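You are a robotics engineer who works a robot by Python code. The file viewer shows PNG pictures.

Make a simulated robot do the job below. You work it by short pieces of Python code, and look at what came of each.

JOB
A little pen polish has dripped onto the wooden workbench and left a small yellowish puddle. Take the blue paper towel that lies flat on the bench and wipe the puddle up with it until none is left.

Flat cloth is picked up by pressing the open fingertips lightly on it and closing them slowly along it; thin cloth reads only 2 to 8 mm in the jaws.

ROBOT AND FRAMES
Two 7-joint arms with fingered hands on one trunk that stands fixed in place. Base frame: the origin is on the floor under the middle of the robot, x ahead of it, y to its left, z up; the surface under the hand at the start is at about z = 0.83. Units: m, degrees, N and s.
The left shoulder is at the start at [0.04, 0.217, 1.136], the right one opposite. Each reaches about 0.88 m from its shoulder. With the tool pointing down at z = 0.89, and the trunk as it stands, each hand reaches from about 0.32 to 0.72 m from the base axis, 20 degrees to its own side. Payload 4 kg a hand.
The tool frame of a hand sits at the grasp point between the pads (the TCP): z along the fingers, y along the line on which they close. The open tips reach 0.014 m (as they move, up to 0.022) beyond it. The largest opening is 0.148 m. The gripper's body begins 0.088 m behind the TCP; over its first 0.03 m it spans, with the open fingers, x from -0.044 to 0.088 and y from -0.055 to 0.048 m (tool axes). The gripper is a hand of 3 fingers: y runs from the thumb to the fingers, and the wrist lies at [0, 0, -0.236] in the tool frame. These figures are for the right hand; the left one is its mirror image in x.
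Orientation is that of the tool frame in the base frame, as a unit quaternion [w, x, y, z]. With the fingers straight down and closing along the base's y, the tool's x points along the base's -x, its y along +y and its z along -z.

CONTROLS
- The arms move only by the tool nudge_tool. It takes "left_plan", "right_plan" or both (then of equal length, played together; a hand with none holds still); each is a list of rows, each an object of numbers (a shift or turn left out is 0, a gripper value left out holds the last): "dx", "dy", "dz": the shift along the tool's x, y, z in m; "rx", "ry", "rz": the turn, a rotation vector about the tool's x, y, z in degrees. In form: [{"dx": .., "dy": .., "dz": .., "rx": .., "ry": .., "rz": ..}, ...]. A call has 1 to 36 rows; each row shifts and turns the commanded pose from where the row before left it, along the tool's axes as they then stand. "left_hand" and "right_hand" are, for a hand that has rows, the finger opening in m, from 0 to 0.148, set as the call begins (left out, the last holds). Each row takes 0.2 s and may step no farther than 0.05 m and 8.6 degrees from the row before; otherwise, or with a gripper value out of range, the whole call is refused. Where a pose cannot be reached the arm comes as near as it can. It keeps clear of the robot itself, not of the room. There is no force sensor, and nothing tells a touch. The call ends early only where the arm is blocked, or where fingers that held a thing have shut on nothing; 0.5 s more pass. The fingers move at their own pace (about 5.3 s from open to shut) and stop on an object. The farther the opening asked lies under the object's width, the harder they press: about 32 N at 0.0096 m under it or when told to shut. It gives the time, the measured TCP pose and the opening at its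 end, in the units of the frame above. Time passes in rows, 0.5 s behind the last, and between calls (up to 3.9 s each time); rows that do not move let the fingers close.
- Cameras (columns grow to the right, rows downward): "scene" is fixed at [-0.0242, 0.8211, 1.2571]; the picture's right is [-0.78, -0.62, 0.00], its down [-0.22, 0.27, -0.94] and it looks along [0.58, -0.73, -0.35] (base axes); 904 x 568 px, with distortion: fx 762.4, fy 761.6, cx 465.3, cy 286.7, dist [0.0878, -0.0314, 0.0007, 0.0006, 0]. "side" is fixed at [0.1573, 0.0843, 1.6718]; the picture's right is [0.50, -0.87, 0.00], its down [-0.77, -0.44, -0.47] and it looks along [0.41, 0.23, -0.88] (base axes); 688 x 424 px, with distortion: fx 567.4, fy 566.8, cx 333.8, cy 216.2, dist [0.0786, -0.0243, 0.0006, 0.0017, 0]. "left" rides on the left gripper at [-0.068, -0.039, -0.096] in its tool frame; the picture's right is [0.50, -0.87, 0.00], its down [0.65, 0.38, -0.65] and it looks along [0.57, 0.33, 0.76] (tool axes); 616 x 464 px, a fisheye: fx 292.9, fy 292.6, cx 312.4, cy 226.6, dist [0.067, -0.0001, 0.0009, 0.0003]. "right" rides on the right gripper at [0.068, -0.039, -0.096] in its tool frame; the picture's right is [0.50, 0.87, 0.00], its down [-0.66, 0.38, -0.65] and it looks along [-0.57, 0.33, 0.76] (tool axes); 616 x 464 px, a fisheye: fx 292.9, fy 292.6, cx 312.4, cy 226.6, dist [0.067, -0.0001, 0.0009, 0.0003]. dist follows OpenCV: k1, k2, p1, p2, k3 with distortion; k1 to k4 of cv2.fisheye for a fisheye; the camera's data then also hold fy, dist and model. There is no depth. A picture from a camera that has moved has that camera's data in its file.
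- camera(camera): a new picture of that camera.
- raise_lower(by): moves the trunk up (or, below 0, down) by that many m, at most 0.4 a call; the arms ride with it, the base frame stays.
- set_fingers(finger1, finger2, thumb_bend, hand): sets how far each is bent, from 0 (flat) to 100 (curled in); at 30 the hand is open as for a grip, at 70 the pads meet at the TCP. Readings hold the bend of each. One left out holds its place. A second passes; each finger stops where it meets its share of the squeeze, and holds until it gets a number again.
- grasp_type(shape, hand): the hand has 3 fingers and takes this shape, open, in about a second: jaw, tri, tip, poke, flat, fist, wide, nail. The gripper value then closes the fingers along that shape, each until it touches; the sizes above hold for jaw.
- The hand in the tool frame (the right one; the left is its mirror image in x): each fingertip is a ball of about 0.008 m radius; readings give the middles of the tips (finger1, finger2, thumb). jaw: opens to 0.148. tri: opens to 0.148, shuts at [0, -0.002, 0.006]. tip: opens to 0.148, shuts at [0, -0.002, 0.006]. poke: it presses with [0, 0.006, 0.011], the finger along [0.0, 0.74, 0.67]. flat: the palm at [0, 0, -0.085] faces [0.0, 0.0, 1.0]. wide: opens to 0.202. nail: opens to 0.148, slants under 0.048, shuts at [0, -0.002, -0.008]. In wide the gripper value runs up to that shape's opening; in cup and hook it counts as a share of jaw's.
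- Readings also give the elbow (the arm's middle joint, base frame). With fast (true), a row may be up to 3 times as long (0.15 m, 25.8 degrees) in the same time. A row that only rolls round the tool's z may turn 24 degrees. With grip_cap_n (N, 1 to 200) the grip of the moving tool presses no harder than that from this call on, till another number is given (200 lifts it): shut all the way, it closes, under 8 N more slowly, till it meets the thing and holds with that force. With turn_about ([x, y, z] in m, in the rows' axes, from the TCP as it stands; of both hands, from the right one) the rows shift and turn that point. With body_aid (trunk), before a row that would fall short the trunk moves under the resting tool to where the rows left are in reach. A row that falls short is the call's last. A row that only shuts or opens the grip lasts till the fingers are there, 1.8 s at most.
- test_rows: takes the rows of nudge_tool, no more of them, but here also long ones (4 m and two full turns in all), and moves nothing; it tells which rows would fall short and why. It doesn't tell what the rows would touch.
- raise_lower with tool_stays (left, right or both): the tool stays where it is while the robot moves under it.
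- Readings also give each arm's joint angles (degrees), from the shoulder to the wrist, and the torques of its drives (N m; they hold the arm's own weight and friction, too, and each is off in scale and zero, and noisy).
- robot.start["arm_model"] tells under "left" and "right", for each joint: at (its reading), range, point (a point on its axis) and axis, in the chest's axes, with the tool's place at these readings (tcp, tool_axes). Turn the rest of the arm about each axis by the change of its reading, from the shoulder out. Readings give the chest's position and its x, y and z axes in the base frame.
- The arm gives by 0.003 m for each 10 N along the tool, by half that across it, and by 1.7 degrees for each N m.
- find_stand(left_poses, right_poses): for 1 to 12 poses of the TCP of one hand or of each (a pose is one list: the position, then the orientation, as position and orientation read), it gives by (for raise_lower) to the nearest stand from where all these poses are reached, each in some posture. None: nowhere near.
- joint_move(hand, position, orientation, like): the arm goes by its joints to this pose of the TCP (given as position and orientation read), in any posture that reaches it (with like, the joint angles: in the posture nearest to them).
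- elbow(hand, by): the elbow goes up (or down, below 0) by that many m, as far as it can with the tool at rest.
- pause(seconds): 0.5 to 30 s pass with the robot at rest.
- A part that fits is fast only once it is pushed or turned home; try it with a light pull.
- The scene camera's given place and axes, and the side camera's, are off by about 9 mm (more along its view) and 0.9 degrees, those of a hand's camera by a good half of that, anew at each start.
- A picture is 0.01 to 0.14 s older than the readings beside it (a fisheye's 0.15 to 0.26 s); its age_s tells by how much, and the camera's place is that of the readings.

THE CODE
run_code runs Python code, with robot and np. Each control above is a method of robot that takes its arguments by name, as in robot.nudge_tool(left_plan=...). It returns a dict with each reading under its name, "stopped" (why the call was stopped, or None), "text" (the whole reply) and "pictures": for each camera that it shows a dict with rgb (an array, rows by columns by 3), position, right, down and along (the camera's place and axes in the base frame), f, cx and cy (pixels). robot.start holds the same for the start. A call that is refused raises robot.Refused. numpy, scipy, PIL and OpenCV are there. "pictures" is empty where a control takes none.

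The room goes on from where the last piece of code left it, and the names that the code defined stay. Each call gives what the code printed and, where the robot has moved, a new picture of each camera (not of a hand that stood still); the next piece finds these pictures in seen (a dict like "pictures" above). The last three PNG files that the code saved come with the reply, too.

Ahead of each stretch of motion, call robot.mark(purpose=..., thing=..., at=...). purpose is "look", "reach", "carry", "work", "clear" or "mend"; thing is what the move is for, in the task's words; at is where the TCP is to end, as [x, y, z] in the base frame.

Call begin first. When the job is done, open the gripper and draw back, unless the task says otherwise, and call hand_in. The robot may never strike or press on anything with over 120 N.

Request:
begin()

```text
The code runs in /workdir/runs/start0.
t: 0.0
left_position: [0.379, 0.5111, 1.1083]
left_orientation: [0.0, -0.001, 1.0, -0.001]
left_opening: 0.148
left_shape: jaw
left_bend: [30.0, 30.0, 30.0]
left_fingertips: [[-0.071, 0.0411, 0.0057], [0.0711, 0.041, 0.0059], [0.0002, -0.0822, 0.0066]]
left_joint angles: [-6.8, 123.6, 8.4, 92.7, -91.0, 107.3, -117.2]
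left_joint torques: [7.36, 17.44, 5.01, -2.24, 0.03, 0.02, 0.04]
left_elbow: [0.0954, 0.5177, 1.3383]
right_position: [0.4978, 0.0063, 1.105]
right_orientation: [-0.001, 0.0, 1.0, 0.0]
right_opening: 0.1477
right_shape: jaw
right_bend: [30.0, 30.0, 30.0]
right_fingertips: [[0.0708, 0.0411, 0.006], [-0.0708, 0.0405, 0.0063], [0.0002, -0.0811, 0.0056]]
right_joint angles: [116.3, 8.8, -93.1, 76.6, -105.6, 119.4, 118.1]
right_joint torques: [19.86, 0.71, 2.75, -3.75, 0.02, -0.37, 0.28]
right_elbow: [0.3673, -0.2451, 1.2955]
trunk travel left (down, up): [-0.307, 0.199]
chest position: [0.0041, 0.001, 1.136]
chest axes: [[1.0, 0.0, -0.0039], [0.0, 1.0, -0.002], [0.0039, 0.002, 1.0]]
at 0 s; pictures: scene, right, left, side
```

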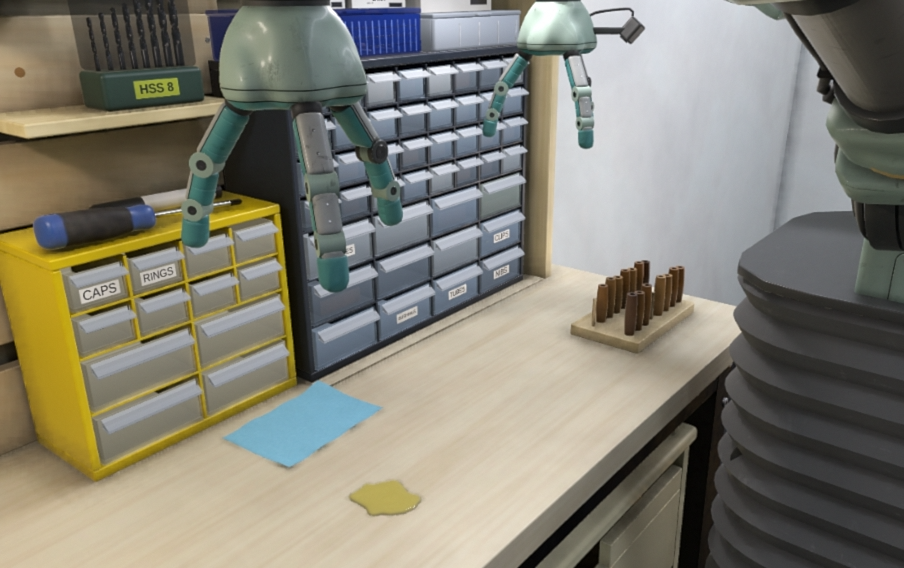

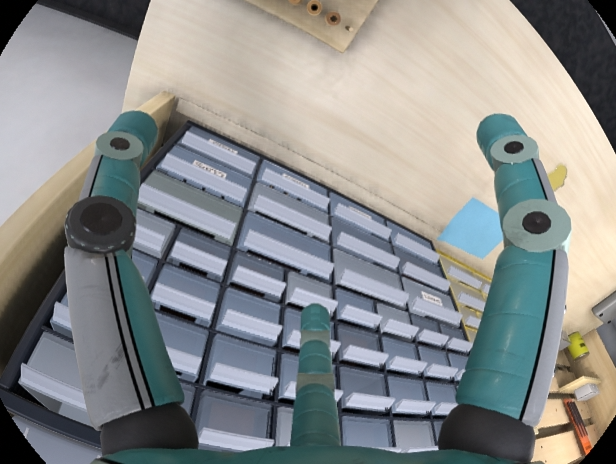

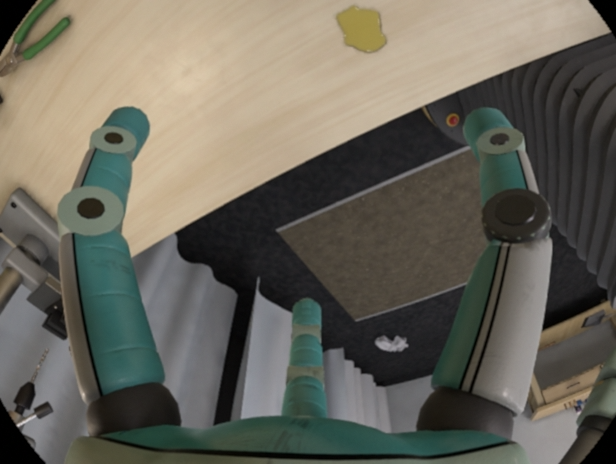

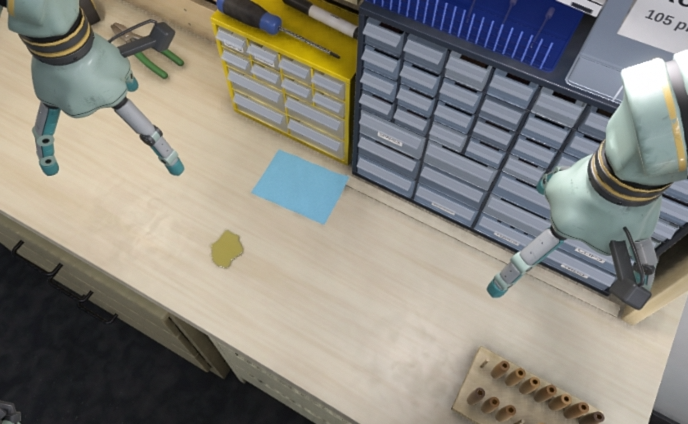

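```python
import cv2, json
from PIL import Image
S=robot.start
print(S.keys())
for k,p in S['pictures'].items():
    print(k,{a:(b if a!='rgb' else b.shape) for a,b in p.items()})
print(S['arm_model'])
for k in ['scene','side','left']:
    im=Image.fromarray(S['pictures'][k]['rgb']); im.resize((im.width*2,im.height*2),Image.LANCZOS).save(k+'0.png')
```

```text
dict_keys(['stopped', 'text', 't', 'left_position', 'left_orientation', 'left_opening', 'left_shape', 'left_bend', 'left_fingertips', 'left_joint angles', 'left_joint torques', 'left_elbow', 'right_position', 'right_orientation', 'right_opening', 'right_shape', 'right_bend', 'right_fingertips', 'right_joint angles', 'right_joint torques', 'right_elbow', 'trunk travel left (down, up)', 'chest position', 'chest axes', 'pictures', 'arm_model'])
scene {'position': array([-0.0242,  0.8211,  1.2571]), 'right': array([-0.783, -0.622,  0.   ]), 'down': array([-0.2179,  0.2744, -0.9366]), 'along': array([ 0.5825, -0.7334, -0.3504]), 'f': 762.4, 'cx': 465.3, 'cy': 286.7, 'fy': 761.6, 'dist': array([ 0.0878, -0.0314,  0.0007,  0.0006,  0.    ]), 'model': 'radial', 'age_s': 0.087, 'rgb': (568, 904, 3)}
right {'position': array([ 0.4298, -0.0342,  1.1996]), 'right': array([-4.982e-01,  8.671e-01,  1.000e-04]), 'down': array([0.6574, 0.3776, 0.6521]), 'along': array([ 0.5653,  0.325 , -0.7582]), 'f': 292.9, 'cx': 312.4, 'cy': 226.6, 'fy': 292.6, 'dist': array([ 0.067 , -0.0001,  0.0009,  0.0003]), 'model': 'fisheye', 'age_s': 0.195, 'rgb': (464, 616, 3)}
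left {'position': array([0.4462, 0.4726, 1.2036]), 'right': array([-4.998e-01, -8.662e-01,  2.000e-04]), 'down': array([-0.6549,  0.3781,  0.6543]), 'along': array([-0.5668,  0.3269, -0.7562]), 'f': 292.9, 'cx': 312.4, 'cy': 226.6, 'fy': 292.6, 'dist': array([ 0.067 , -0.0001,  0.0009,  0.0003]), 'model': 'fisheye', 'age_s': 0.228, 'rgb': (464, 616, 3)}
side {'position': array([0.1573, 0.0843, 1.6718]), 'right': array([ 0.4956, -0.8686,  0.    ]), 'down': array([-0.7675, -0.4379, -0.4681]), 'along': array([ 0.4066,  0.232 , -0.8837]), 'f': 567.4, 'cx': 333.8, 'cy': 216.2, 'fy': 566.8, 'dist': array([ 0.0786, -0.0243,  0.0006,  0.0017,  0.    ]), 'model': 'radial', 'age_s': 0.088, 'rgb': (424, 688, 3)}
{'left': {'at': [-6.84, 123.62, 8.39, 92.74, -90.97, 107.35, -117.22], 'range': [[-66.0, 170.0], [-23.0, 147.0], [-147.0, 147.0], [2.0, 144.0], [-164.0, 164.0], [-164.0, 164.0], [-172.0, 172.0]], 'point': [[0.0356, 0.1441, 0.0013], [0.0356, 0.2143, 0.0014], [0.0426, 0.3054, 0.0618], [0.0889, 0.5156, 0.2031], [0.1804, 0.5297, 0.2179], [0.3679, 0.507, 0.2141], [0.3683, 0.5071, 0.1591]], 'axis': [[0.0, -1.0, -0.002], [0.9933, 0.0002, -0.1152], [-0.0638, -0.8316, -0.5516], [0.05, 0.5494, -0.8341], [-0.9925, 0.1204, 0.0198], [-0.4008, 0.768, 0.4995], [-0.0071, -0.0029, 1.0]], 'slides': [False, False, False, False, False, False, False], 'tcp': [0.3696, 0.5077, -0.0215], 'tool_axes': [[-1.0, -0.0015, -0.0071], [-0.0015, 1.0, 0.0029], [0.0071, 0.0029, -1.0]]}, 'right': {'at': [116.27, 8.75, -93.06, 76.57, -105.57, 119.43, 118.06], 'range': [[-66.0, 170.0], [-23.0, 147.0], [-147.0, 147.0], [2.0, 144.0], [-164.0, 164.0], [-164.0, 164.0], [-172.0, 172.0]], 'point': [[0.0356, -0.1487, 0.0007], [0.0356, -0.2189, 0.0005], [0.1325, -0.2356, 0.0488], [0.3635, -0.2451, 0.1621], [0.4203, -0.1743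, 0.1858], [0.4885, 0.0003, 0.2092], [0.4888, 0.0005, 0.1542]], 'axis': [[0.0, -1.0, -0.002], [0.4461, 0.0018, -0.895], [0.8845, -0.1531, 0.4406], [-0.4382, 0.051, 0.8974], [0.3609, 0.9243, 0.1238], [-0.4043, 0.7659, -0.4999], [0.0061, 0.0036, -1.0]], 'slides': [False, False, False, False, False, False, False], 'tcp': [0.4899, 0.0011, -0.0264], 'tool_axes': [[-1.0, 0.0, -0.0061], [-0.0001, 1.0, 0.0036], [0.0061, 0.0036, -1.0]]}}
at 0 s; pictures: scene0.png, side0.png, left0.png
```

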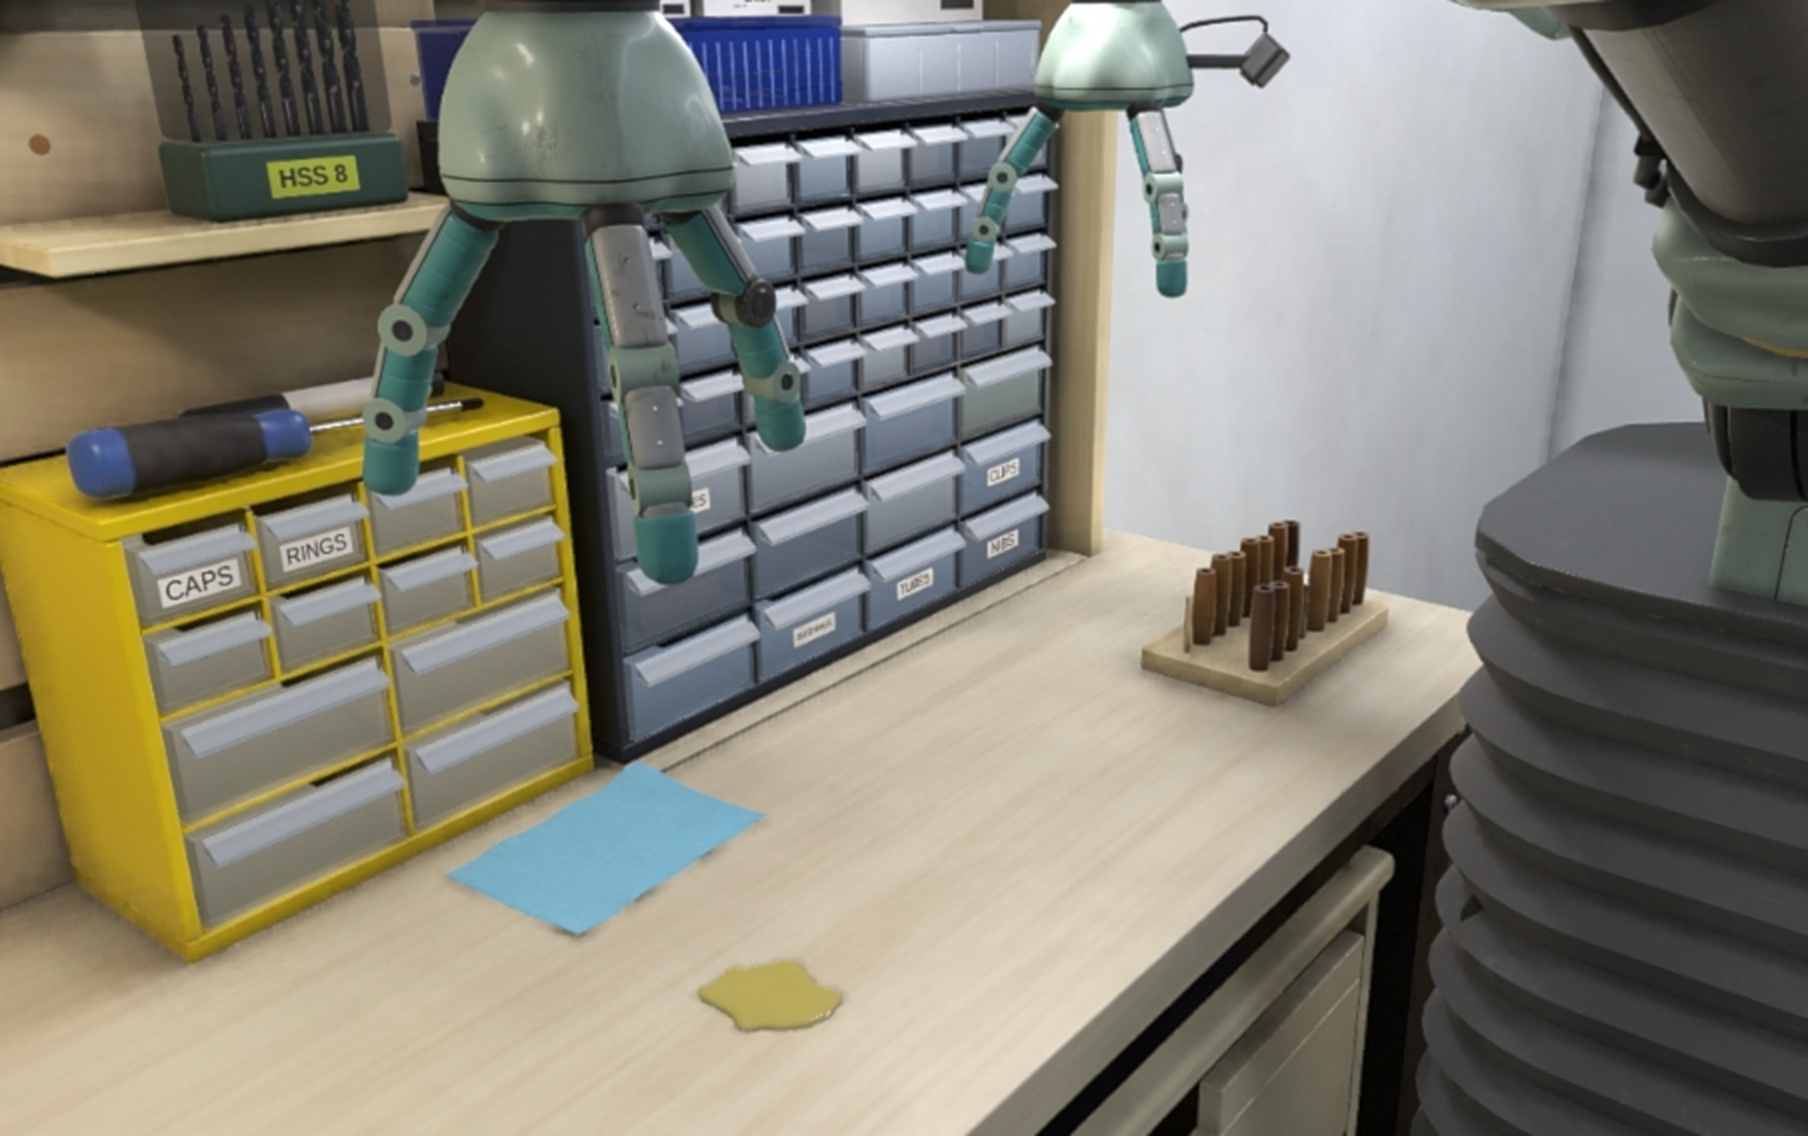

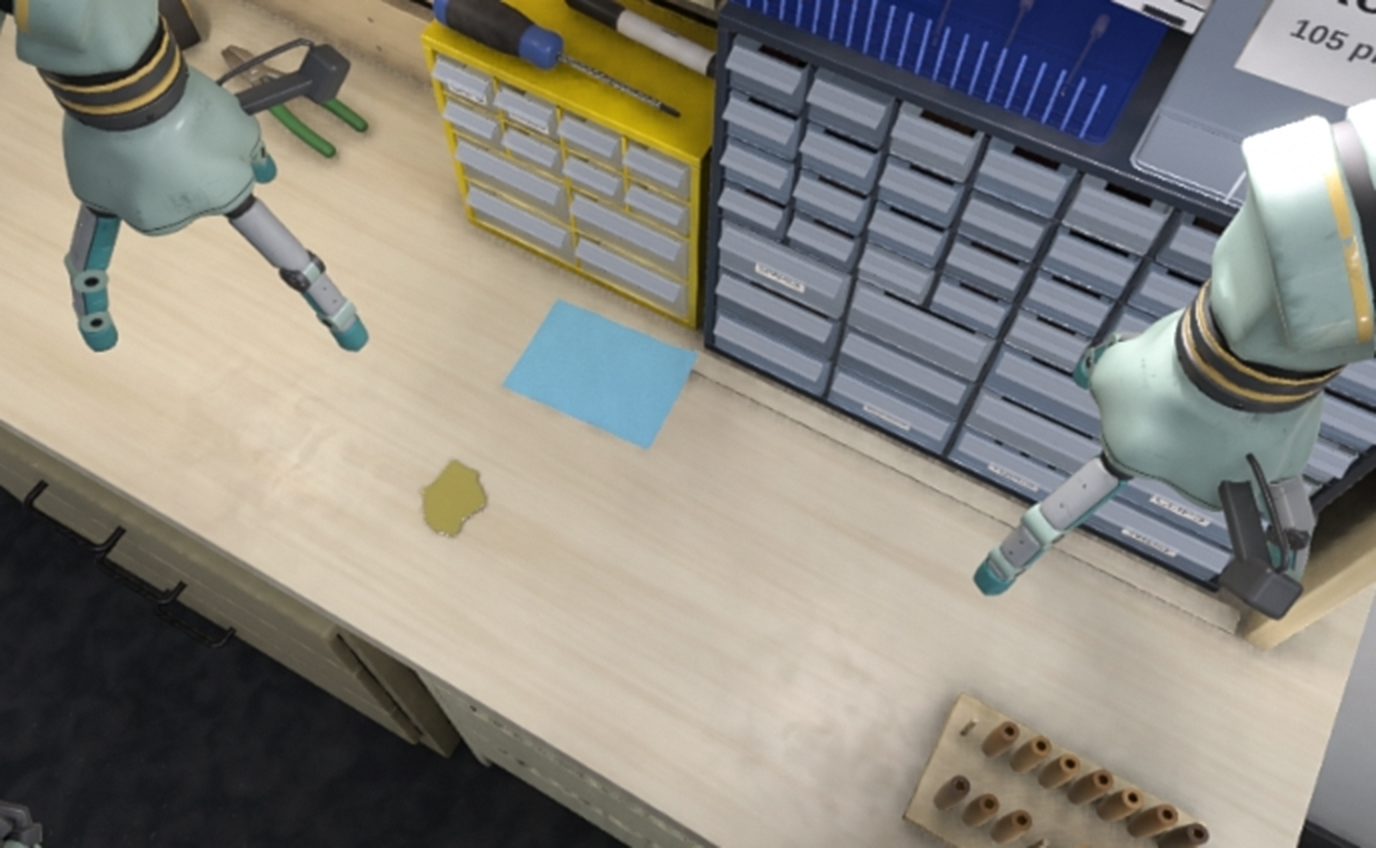

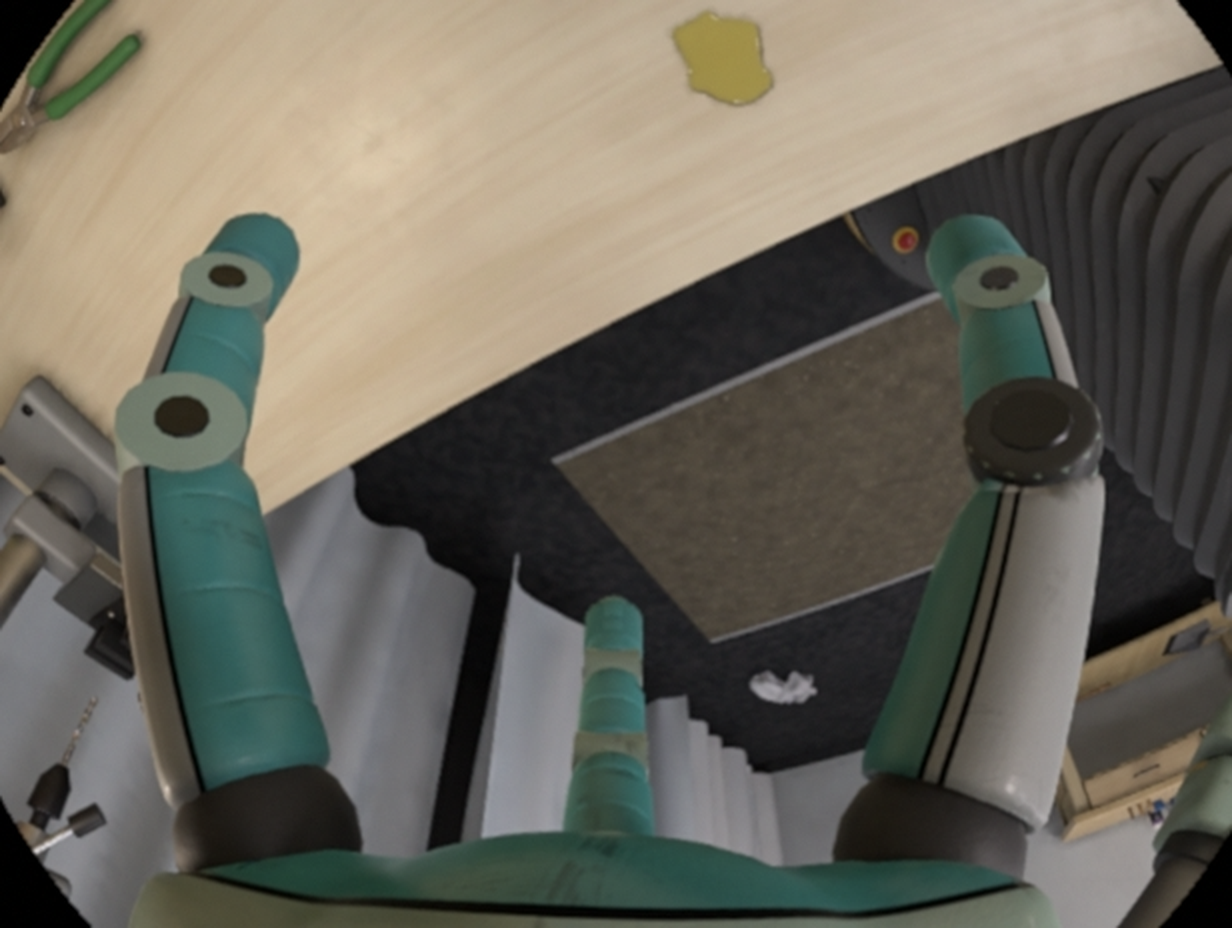

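```python
from scipy.spatial.transform import Rotation as Rot
def ray(p,u,v):
    K=np.array([[p['f'],0,p['cx']],[0,p['fy'],p['cy']],[0,0,1.]])
    pt=np.array([[[u,v]]],float)
    if p['model']=='fisheye': n=cv2.fisheye.undistortPoints(pt,K,np.array(p['dist']))[0,0]
    else: n=cv2.undistortPoints(pt,K,np.array(p['dist']))[0,0]
    d=n[0]*p['right']+n[1]*p['down']+p['along']
    return np.array(p['position']),d/np.linalg.norm(d)
def onz(p,u,v,z=0.83):
    o,d=ray(p,u,v); return o+d*(z-o[2])/d[2]
def tri(obs):
    A=np.zeros((3,3));b=np.zeros(3);rs=[ray(*o) for o in obs]
    for o,d in rs:
        M=np.eye(3)-np.outer(d,d);A+=M;b+=M@o
    x=np.linalg.solve(A,b)
    return x,[round(float(np.linalg.norm(np.cross(x-o,d))),4) for o,d in rs]
def proj(p,X):
    X=np.atleast_2d(np.array(X,float))-p['position']
    C=np.stack([X@p['right'],X@p['down'],X@p['along']],1)
    K=np.array([[p['f'],0,p['cx']],[0,p['fy'],p['cy']],[0,0,1.]])
    if p['model']=='fisheye': return cv2.fisheye.projectPoints(C[None],np.zeros(3),np.zeros(3),K,np.array(p['dist']))[0][0]
    return cv2.projectPoints(C,np.zeros(3),np.zeros(3),K,np.array(p['dist']))[0][:,0]
def Rq(q): return Rot.from_quat([q[1],q[2],q[3],q[0]])
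np.set_printoptions(precision=4,suppress=True)
P0=S['pictures']
sc,sd,lf,rt=P0['scene'],P0['side'],P0['left'],P0['right']
pairs={'towel far-left':((448,877),(559,300)),'towel far-right':((637,762),(698,353)),'towel near-right':((764,816),(647,449)),'towel near-left':((579,935),(503,385)),
'puddle':((771,995),(454,497)),'yellow bottom right':((593,768),(696,327)),'yellow bottom left':((190,960),(470,222)),'yellow top right':((559,409),(699,161)),'yellow top left':((101,530),(424,38)),'rack':((1143,653),(962,694))}
for k,(a,b) in pairs.items():
    a=(np.array(a)-.5)/2;b=(np.array(b)-.5)/2
    print(k,tri([(sc,*a),(sd,*b)]),onz(sc,*a),onz(sd,*b))
print(onz(lf,361,29))
for h in ['left','right']:
    tips=Rq(S[h+'_orientation']).apply(S[h+'_fingertips'])+S[h+'_position']
    print(h,tips,proj(sc,tips)*2,proj(sd,tips)*2,proj(P0[h],tips)*2)
```

```text
towel far-left (array([0.5978, 0.4449, 0.8425]), [0.0087, 0.0087]) [0.603 0.434 0.83 ] [0.6132 0.4567 0.83  ]
towel far-right (array([0.6068, 0.3113, 0.8494]), [0.0083, 0.0083]) [0.6236 0.2888 0.83  ] [0.6261 0.3218 0.83  ]
towel near-right (array([0.5097, 0.3053, 0.8443]), [0.007, 0.007]) [0.5183 0.2885 0.83  ] [0.5227 0.313  0.83  ]
towel near-left (array([0.5011, 0.4398, 0.8443]), [0.0081, 0.0081]) [0.5079 0.4268 0.83  ] [0.5149 0.4514 0.83  ]
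puddle (array([0.3961, 0.4174, 0.8438]), [0.0074, 0.0074]) [0.4008 0.4039 0.83  ] [0.4071 0.4273 0.83  ]
yellow bottom right (array([0.6301, 0.3259, 0.845 ]), [0.0097, 0.0097]) [0.6383 0.3099 0.83  ] [0.6488 0.3364 0.83  ]
yellow bottom left (array([0.6295, 0.5593, 0.8435]), [0.0088, 0.0088]) [0.6364 0.55   0.83  ] [0.6459 0.5747 0.83  ]
yellow top right (array([0.6278, 0.327 , 1.0591]), [0.0077, 0.0077]) [ 1.3383 -0.2264  0.83  ] [0.8153 0.4258 0.83  ]
yellow top left (array([0.6317, 0.5602, 1.054 ]), [0.0091, 0.0091]) [1.3027 0.2807 0.83  ] [0.8163 0.7461 0.83  ]
rack (array([0.4482, 0.0081, 0.8549]), [0.0049, 0.0049]) [ 0.4711 -0.0412  0.83  ] [0.4621 0.0075 0.83  ]
[0.4009 0.4335 0.83  ]
left [[0.4499 0.5523 1.1025]
 [0.3078 0.5519 1.1023]
 [0.379  0.4289 1.1019]] [[333.6465 479.2124]
 [612.4123 569.2079]
 [740.7231 440.9676]] [[257.0103 176.572 ]
 [ 99.7791 340.583 ]
 [346.9066 340.7016]] [[265.3806 258.7113]
 [626.1082 624.9408]
 [985.0251 256.466 ]]
right [[ 0.427   0.0474  1.0991]
 [ 0.5686  0.0468  1.0986]
 [ 0.4976 -0.0748  1.0994]] [[1151.9877  292.373 ]
 [ 958.2109  268.7685]
 [1154.9696  254.2389]] [[ 979.9734  577.8186]
 [1075.5821  379.2374]
 [1253.7728  578.3237]] [[988.1745 269.3231]
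 [628.2072 629.2901]
 [274.3221 269.9542]]
at 0 s; pictures: none, as the robot has not moved
```

```python
from PIL import ImageDraw
def crops(items,fn,r=20,s=8,cols=5):
    n=len(items);rows=(n+cols-1)//cols
    W=Image.new('RGB',(cols*(2*r*s+4),rows*(2*r*s+4)))
    for i,(p,u,v) in enumerate(items):
        u0,v0=int(round(u))-r,int(round(v))-r
        im=Image.fromarray(p['rgb']).crop((u0,v0,u0+2*r,v0+2*r)).resize((2*r*s,2*r*s),Image.BICUBIC)
        d=ImageDraw.Draw(im);x,y=(u-u0+.5)*s,(v-v0+.5)*s
        d.line([x-8,y,x+8,y],fill='red');d.line([x,y-8,x,y+8],fill='red');d.text((3,3),f'{i}: {u:.1f},{v:.1f}',fill='red')
        W.paste(im,((i%cols)*(2*r*s+4),(i//cols)*(2*r*s+4)))
    W.save(fn)
crops([(sc,195,234),(sc,332.5,276.5),(sc,390,213),(sc,585.5,141),(sc,489,129.5),(sd,131.5,84),(sd,49.5,167),(sd,175.5,167.5),(sd,496.5,289),(sd,543.5,187),
(sc,224,438),(sc,318,381),(sc,382,408),(sc,289,467),(rt,438,237),(sd,279,150),(sd,349,176),(sd,323,224),(sd,251,192),(rt,473,197)],'c.png')
Image.fromarray(rt['rgb']).resize((1232,928),Image.LANCZOS).save('r0.png')
```

```text
at 0 s; pictures: c.png, r0.png
```

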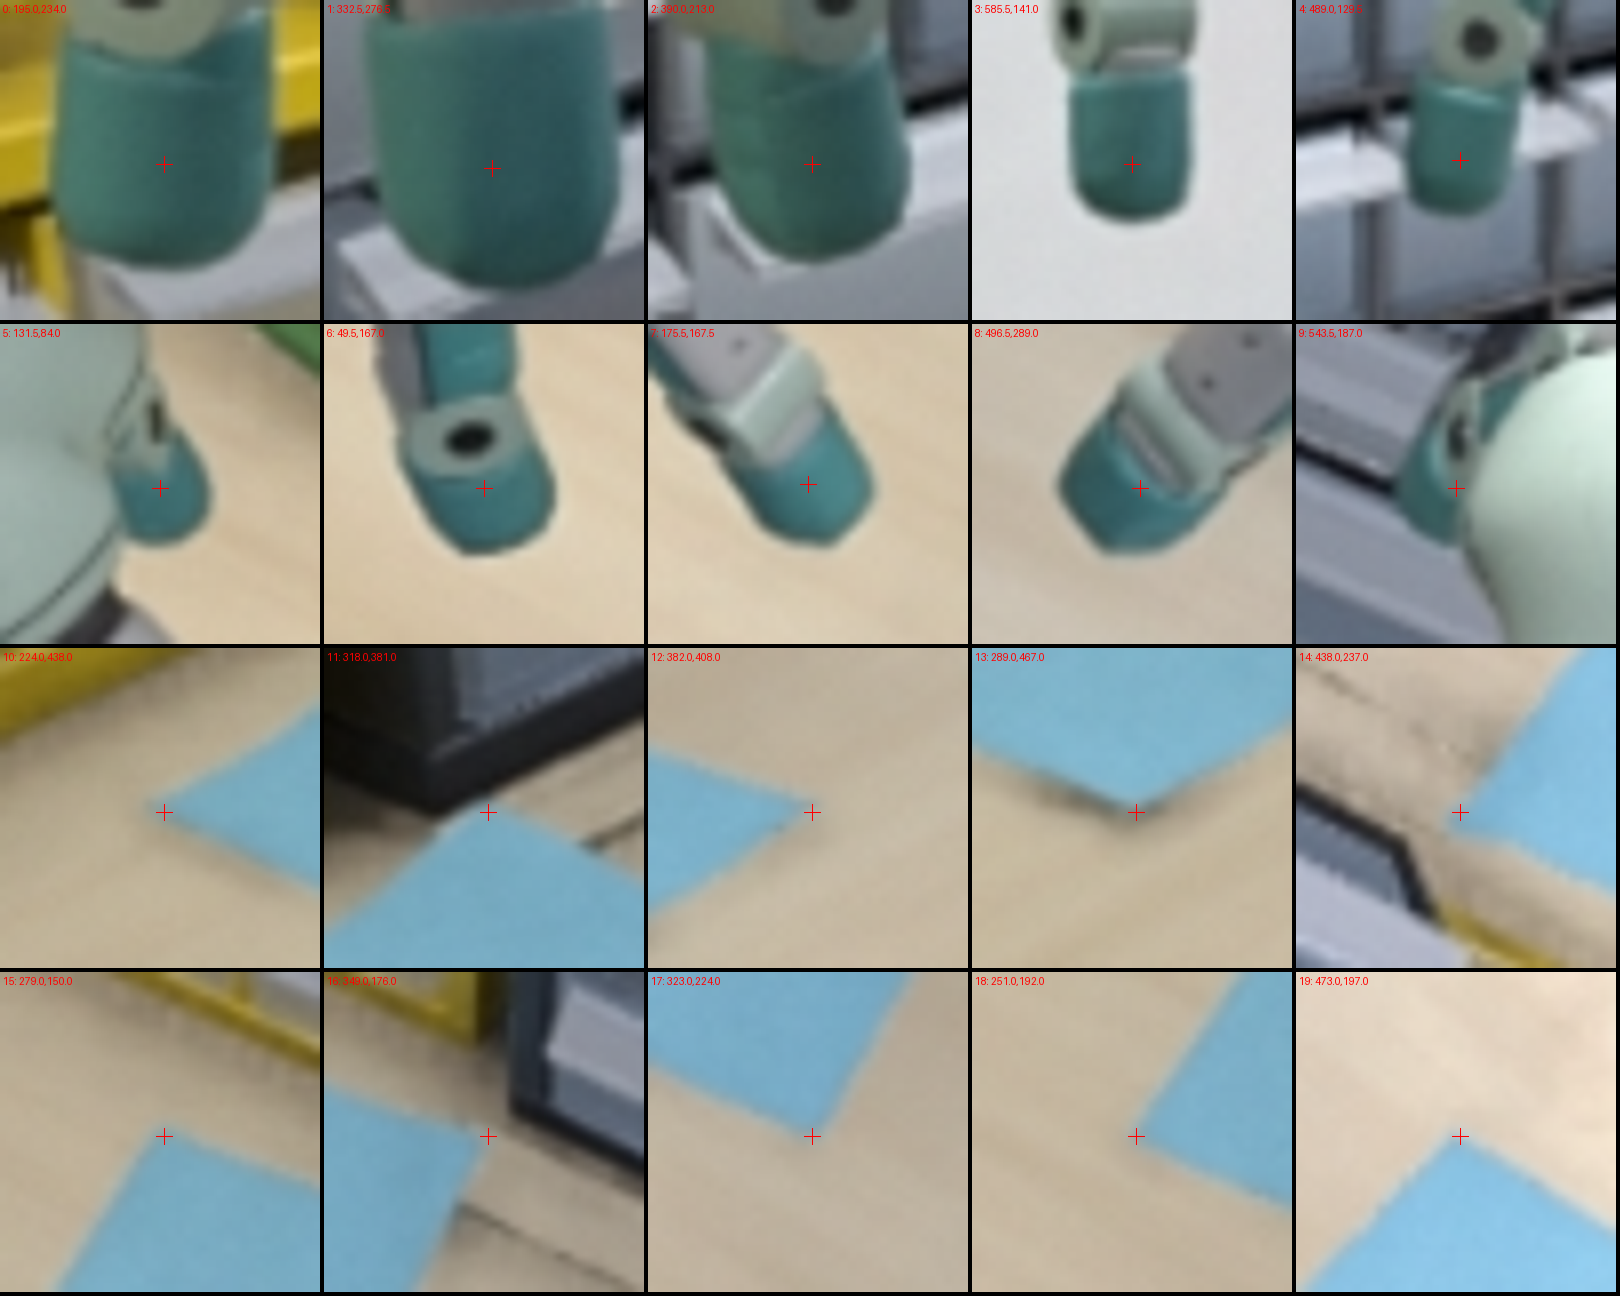

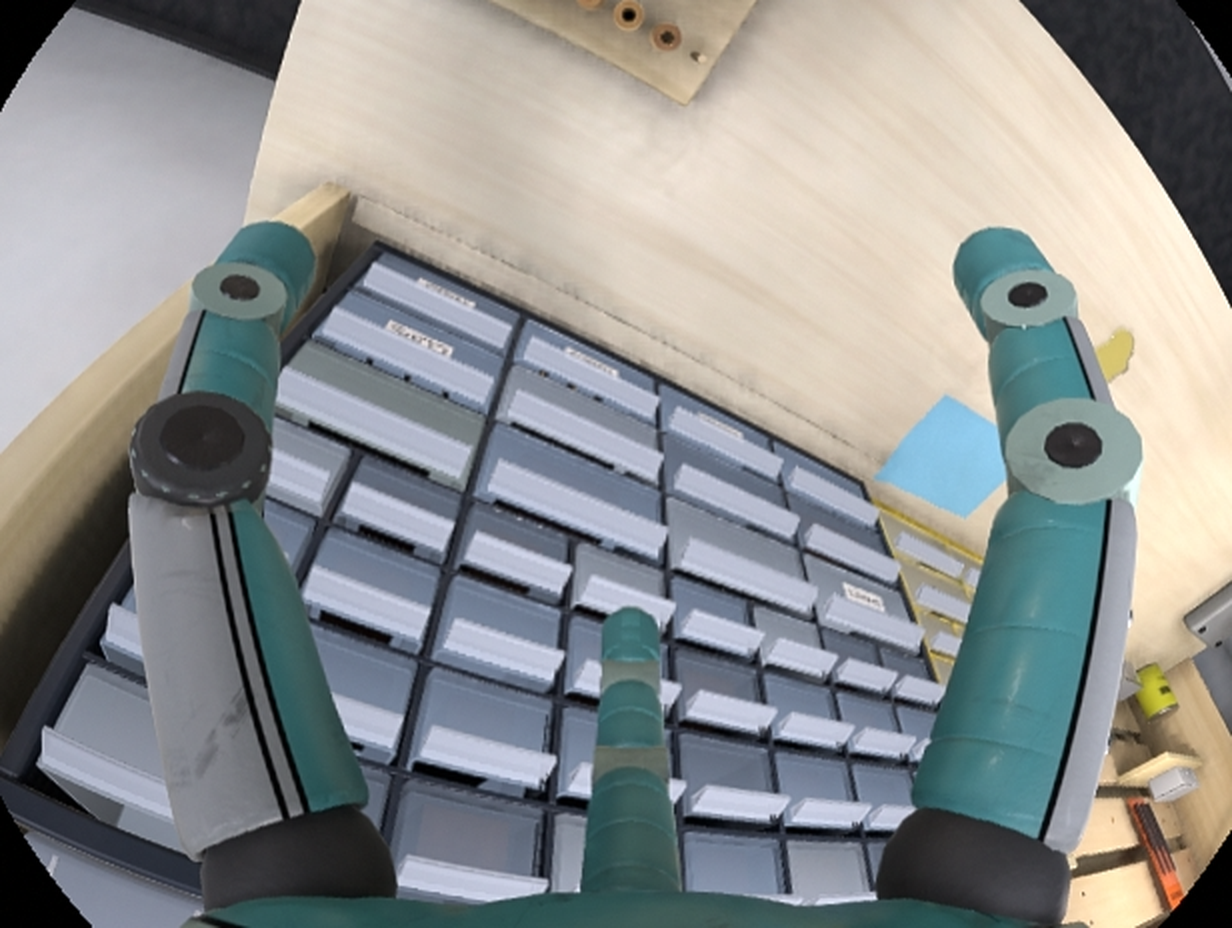

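```python
from scipy.optimize import least_squares
def adj(p,x):
    B=np.stack([p['right'],p['down'],p['along']],1)
    q=dict(p);q['position']=p['position']+B@x[:3]
    B2=B@Rot.from_rotvec(x[3:6]).as_matrix()
    q['right'],q['down'],q['along']=B2.T
    return q
def tipsW(r,h='left'): return Rq(r[h+'_orientation']).apply(r[h+'_fingertips'])+r[h+'_position']
TL,TR=tipsW(S),tipsW(S,'right')
def ymask(p):
    hsv=cv2.cvtColor(p['rgb'],cv2.COLOR_RGB2HSV)
    return (hsv[...,0]>18)&(hsv[...,0]<35)&(hsv[...,1]>100)
def comp(m,u,v):
    n,l,st,c=cv2.connectedComponentsWithStats(m.astype(np.uint8));i=l[int(v),int(u)];return l==i,c[i]
pm={k:comp(ymask(P0[k]),*uv) for k,uv in dict(scene=(385,497),side=(227,248),left=(361,29)).items()}
print({k:v[1] for k,v in pm.items()})
known=[('scene',sc,TL[0],(195,235)),('scene',sc,TL[1],(333,277.5)),('scene',sc,TL[2],(390.5,214)),('scene',sc,TR[0],(585.5,141.7)),('scene',sc,TR[1],(488.7,130.3)),
('side',sd,TL[0],(131.5,85)),('side',sd,TL[1],(50.3,168)),('side',sd,TL[2],(176.5,168.3)),('side',sd,TR[0],(494.7,289.7)),('side',sd,TR[1],(543,187.5)),
('left',lf,TL[0],(130,128)),('left',lf,TL[1],(307,311)),('left',lf,TL[2],(485,129)),('right',rt,TR[0],(497,135)),('right',rt,TR[1],(315,316)),('right',rt,TR[2],(137,132))]
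feat={'tFL':[('scene',sc,(222.3,437.3)),('side',sd,(278.3,148.8)),('right',rt,(483,258))],
'tFR':[('scene',sc,(317.7,379.3)),('side',sd,(349,176)),('right',rt,(436.5,238.8))],
'tNR':[('scene',sc,(382.3,407.3)),('side',sd,(323.5,224.2)),('right',rt,(472.7,196.7))],
'tNL':[('scene',sc,(288.8,466.7)),('side',sd,(250.7,192))],
'pud':[(k,P0[k],pm[k][1]) for k in pm],
'ybr':[('scene',sc,(296.2,384)),('side',sd,(348,163.5))],
'ytr':[('scene',sc,(279.2,204.2)),('side',sd,(349.2,80.2))],
'rack':[('scene',sc,(571.2,326.2)),('side',sd,(480.7,346.7)),('right',rt,(343,52.5))],
'bbl':[('scene',sc,(311.5,381.7)),('side',sd,(352,172.7))]}
cams=['scene','side','left','right']
def solve():
    fk=list(feat)
    x0=np.concatenate([np.zeros(24)]+[tri([(p,*uv) for c,p,uv in feat[k]])[0] for k in fk])
    def res(x):
        cx={c:x[6*i:6*i+6] for i,c in enumerate(cams)};r=[]
        for c in cams:
            s=1 if c in('scene','side') else .55
            r+=list(cx[c][:3]/(np.array([.007,.007,.012])*s))+list(cx[c][3:]/(np.radians(.7)*s))
        for c,p,X,uv in known: r+=list((proj(adj(p,cx[c]),X)[0]-uv)/(1.2 if c in('scene','side') else 3))
        for i,k in enumerate(fk):
            for c,p,uv in feat[k]: r+=list((proj(adj(p,cx[c]),x[24+3*i:27+3*i])[0]-uv)/0.8)
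        return np.array(r)
    o=least_squares(res,x0,x_scale=0.01);x=o.x
    sg=np.sqrt(np.diag(np.linalg.inv(o.jac.T@o.jac)))
    CX={c:x[6*i:6*i+6] for i,c in enumerate(cams)}
    F={k:x[24+3*i:27+3*i] for i,k in enumerate(fk)}
    print(CX);print(np.round(o.fun,1))
    for i,k in enumerate(fk): print(k,F[k],sg[24+3*i:27+3*i])
    return CX,F
CX,F=solve()
for k in pm:
    cs,_=cv2.findContours(pm[k][0].astype(np.uint8),cv2.RETR_EXTERNAL,cv2.CHAIN_APPROX_NONE)
    W=np.array([onz(adj(P0[k],CX[k]),*uv,F['pud'][2]) for uv in cs[0][:,0]])
    print(k,W.min(0),W.max(0))
sdA=adj(sd,CX['side']);scA=adj(sc,CX['scene'])
print('edge',onz(sdA,0,210,.83),onz(sdA,350,423,.83))
```

```text
{'scene': array([384.4516, 498.0455]), 'side': array([225.83  , 248.7507]), 'left': array([361.2095,  28.7059])}
{'scene': array([-0.0102,  0.0035, -0.0169, -0.0043, -0.0052,  0.0082]), 'side': array([ 0.0025, -0.0025,  0.0075, -0.0063, -0.0095, -0.0016]), 'left': array([ 0.0023,  0.0006, -0.0016, -0.0002,  0.0031, -0.0017]), 'right': array([-0.0007,  0.0001,  0.0008,  0.0006, -0.0022, -0.0042])}
[-1.5  0.5 -1.4 -0.4 -0.4  0.7  0.4 -0.4  0.6 -0.5 -0.8 -0.1  0.6  0.1
 -0.2 -0.   0.5 -0.3 -0.2  0.   0.1  0.1 -0.3 -0.6  0.1  0.2  0.1 -0.7
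 -0.7  1.   0.1 -0.3  0.7  0.3 -0.9  0.2  0.9  0.  -0.9 -0.1  0.5 -0.6
  1.1  0.5 -0.2  0.4  0.5 -0.  -0.1 -0.4  0.2 -0.   0.2 -0.3  0.5  0.5
  0.1  0.1 -0.1  0.2 -0.1  0.3  0.2  0.2  0.2 -0.1  0.2  0.3 -0.  -0.
  0.1 -0.2  0.1 -0.3  0.   0.  -0.  -0.   0.1  0.1  0.  -0.4  0.1  0.
 -0.7 -0.5  0.1  1.3 -0.  -0.   0.   0.   0.2 -0.2 -0.9 -0.6 -0.6 -0.4
 -0.1 -0.   0.   0.1]
tFL [0.6036 0.4602 0.8337] [0.0019 0.0014 0.0021]
tFR [0.6139 0.3225 0.8395] [0.0017 0.0013 0.002 ]
tNR [0.5157 0.3155 0.833 ] [0.0015 0.0012 0.0018]
tNL [0.5064 0.4532 0.8338] [0.0017 0.0013 0.002 ]
pud [0.4002 0.4303 0.8313] [0.0013 0.0011 0.0017]
ybr [0.6367 0.3374 0.833 ] [0.0021 0.0015 0.0023]
ytr [0.6339 0.3378 1.0519] [0.0015 0.0011 0.0014]
rack [0.4532 0.016  0.8438] [0.0013 0.0012 0.0019]
bbl [0.6252 0.3232 0.8332] [0.002  0.0015 0.0022]
scene [0.3726 0.4054 0.8313] [0.4291 0.4539 0.8313]
side [0.371  0.4065 0.8313] [0.4281 0.4528 0.8313]
left [0.3699 0.405  0.8313] [0.4282 0.4545 0.8313]
edge [0.2748 0.7918 0.83  ] [0.2693 0.1279 0.83  ]
at 0 s; pictures: none, as the robot has not moved
```

```python
h=lambda a:(np.array(a)-.5)/2
x,e=tri([(scA,*h((1265,60))),(sdA,*h((1260,585)))]);print('right cam body',x,e,Rq(S['right_orientation']).inv().apply(x-S['right_position']))
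print('handle lower right',tri([(scA,*h((578,712))),(sdA,*h((675,303)))]))
print('handle top right',tri([(scA,*h((556,462))),(sdA,*h((678,190)))]))
print('blue handle',tri([(scA,*h((645,688))),(sdA,*h((714,330)))]))
for z in (1.13,1.15,1.17): print('shelf',onz(scA,*h((52,250)),z),onz(scA,*h((440,208)),z))
def Rdown(yaw): return Rot.from_euler('z',yaw,degrees=True)*Rq([0,0,1,0])
def rows_from(p0,R0,poses):
    rows=[];p,R=np.array(p0,float),R0
    for pn,Rn in poses:
        d=R.inv().apply(np.array(pn)-p);rv=(R.inv()*Rn).as_rotvec(degrees=True)
        rows.append(dict(zip(['dx','dy','dz','rx','ry','rz'],map(float,[*d,*rv]))));p,R=np.array(pn,float),Rn
    return rows
p0,R0=np.array(S['left_position']),Rq(S['left_orientation'])
for yaw in (-56,-116):
    rows=rows_from(p0,R0,[([.555,.385,.90],Rdown(yaw)),([.555,.385,.843],Rdown(yaw)),([.5,.4,.9],Rdown(yaw)),([.40,.43,.843],Rdown(yaw)),([.35,.47,.843],Rdown(yaw))])
    print(yaw,robot.test_rows(left_plan=rows)['text'])
```

```text
right cam body [ 0.422  -0.0385  1.2188] [0.0008, 0.0008] [ 0.076  -0.0448 -0.1137]
handle lower right (array([0.6247, 0.3521, 0.8786]), [0.0001, 0.0001])
handle top right (array([0.6245, 0.3493, 1.0258]), [0.0011, 0.0011])
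blue handle (array([0.616 , 0.3102, 0.8807]), [0.0003, 0.0003])
shelf [0.8675 0.4751 1.13  ] [0.8608 0.2416 1.13  ]
shelf [0.7296 0.5315 1.15  ] [0.724 0.334 1.15 ]
shelf [0.5917 0.5879 1.17  ] [0.5871 0.4263 1.17  ]
-56 every row is in reach
left fingertips at the last pose, as now bent (base frame): [[0.422, 0.434, 0.838], [0.342, 0.552, 0.839], [0.28, 0.425, 0.838]]
-116 left hand would fall short: row 1, 2, 3, 4, 5 (row 1: joint 7 at its end (1 is at the shoulder); short by 0.098 m and 38.0 degrees; another posture of the arm reaches the last pose; with body_aid the robot looks for a place from which the rows are in reach)
left fingertips at the last pose, as now bent (base frame): [[0.354, 0.389, 0.838], [0.416, 0.516, 0.838], [0.274, 0.506, 0.838]]
at 0 s; pictures: scene, side
```

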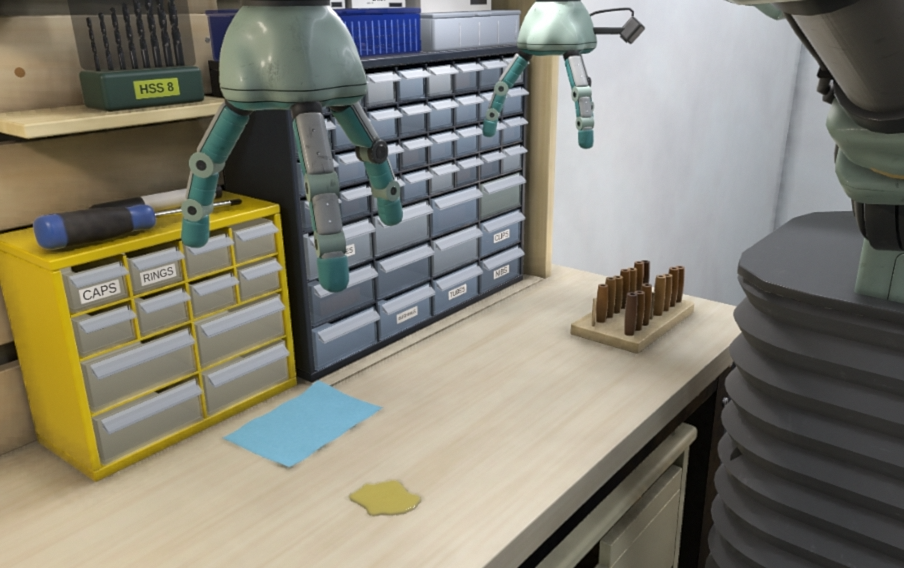

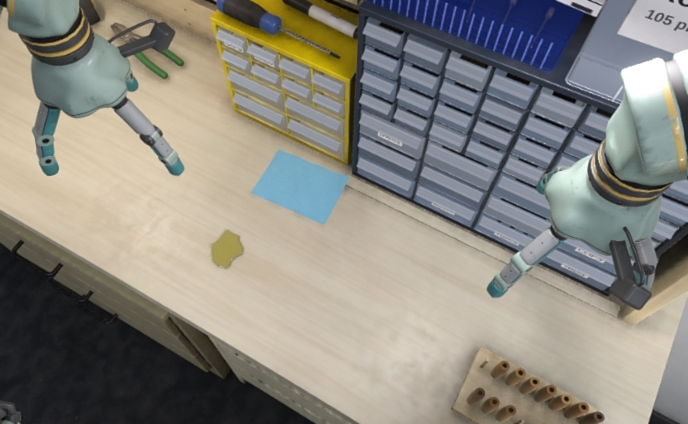

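```python
ss=lambda t:(lambda u:u*u*(3-2*u))(np.clip(t,0,1))
YAW=-57
tgt=np.array([.556,.387,.880])
N=19
poses=[]
for i in range(1,N+1):
    t=i/N
    poses.append((p0+(tgt-p0)*ss(t),Rdown(YAW*ss(t/0.85))))
rows=rows_from(p0,R0,poses)
tr=robot.test_rows(left_plan=rows)['text'];print(tr)
def show(r):
    for k in ['t','stopped','left_position','left_orientation','left_opening','left_bend','left_fingertips','left_joint angles','left_joint torques','chest position']: print(k,r.get(k))
    print('tips',tipsW(r))
if tr.startswith('every'):
    robot.mark(purpose='reach',thing='blue paper towel',at=[.557,.387,.852])
    r=robot.nudge_tool(left_plan=rows,left_hand=0.064);show(r)
    cmdp,cmdR=poses[-1];r1=r
```

```text
every row is in reach
left fingertips at the last pose, as now bent (base frame): [[0.627, 0.35, 0.876], [0.55, 0.469, 0.876], [0.485, 0.343, 0.876]]
t 5.2
stopped None
left_position [0.5532, 0.3889, 0.8827]
left_orientation [-0.002, 0.476, 0.879, 0.002]
left_opening 0.0628
left_bend [53.0, 53.0, 53.0]
left_fingertips [[-0.0333, 0.02, 0.0061], [0.0339, 0.0205, 0.0056], [0.0001, -0.0402, 0.0055]]
left_joint angles [-63.1, 138.3, 35.2, 79.4, -80.6, 71.7, -146.4]
left_joint torques [15.83, 4.73, 4.25, -1.57, 0.03, 0.13, 0.12]
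chest position [0.0061, 0.0011, 1.1356]
tips [[0.5881 0.372  0.8765]
 [0.5518 0.4285 0.8773]
 [0.5195 0.367  0.8771]]
at 5 s; pictures: scene, left, side
```

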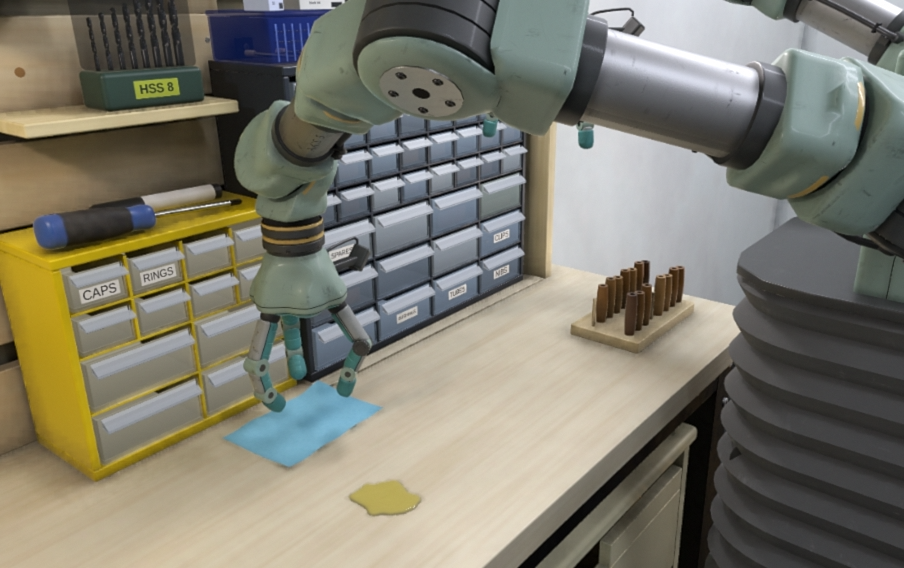

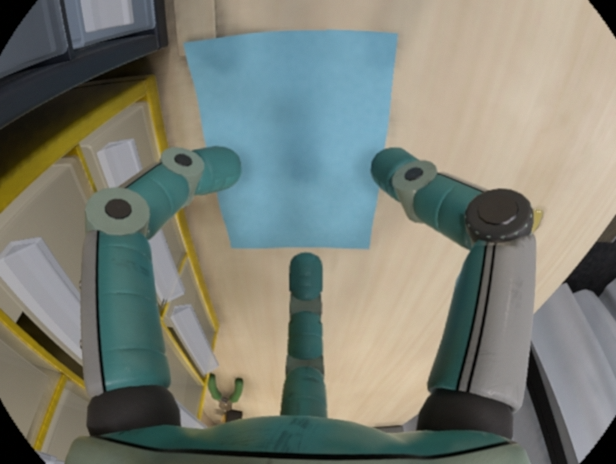

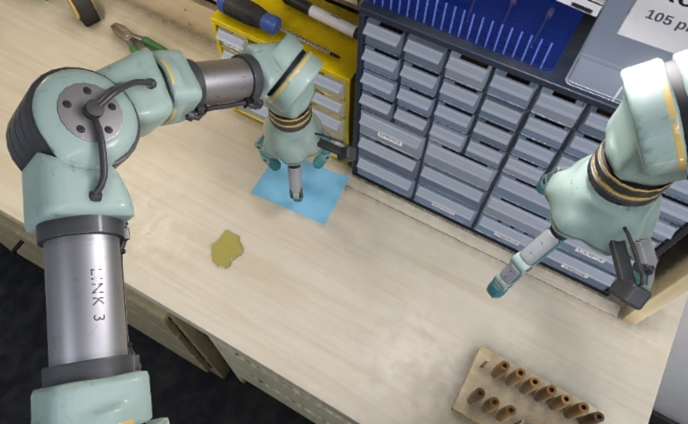

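```python
P1=dict(seen);T1=tipsW(r1)
l1,s1,d1=P1['left'],P1['scene'],P1['side']
print(l1['position'],r1['pictures']['left']['position'] if 'left' in r1['pictures'] else None)
it=[(s1,*uv) for uv in proj(scA,T1)]+[(d1,*uv) for uv in proj(sdA,T1)]+[(l1,*uv) for uv in proj(adj(l1,CX['left']),T1)]+[(l1,*uv) for uv in proj(adj(l1,CX['left']),[F[k] for k in ['tFL','tFR','tNR','tNL']])]
crops(it,'c.png')
Image.fromarray(s1['rgb']).crop((190,220,440,490)).resize((1000,1080),Image.LANCZOS).save('s.png')
```

```text
[0.5586 0.3089 0.9763] None
at 5 s; pictures: c.png, s.png
```

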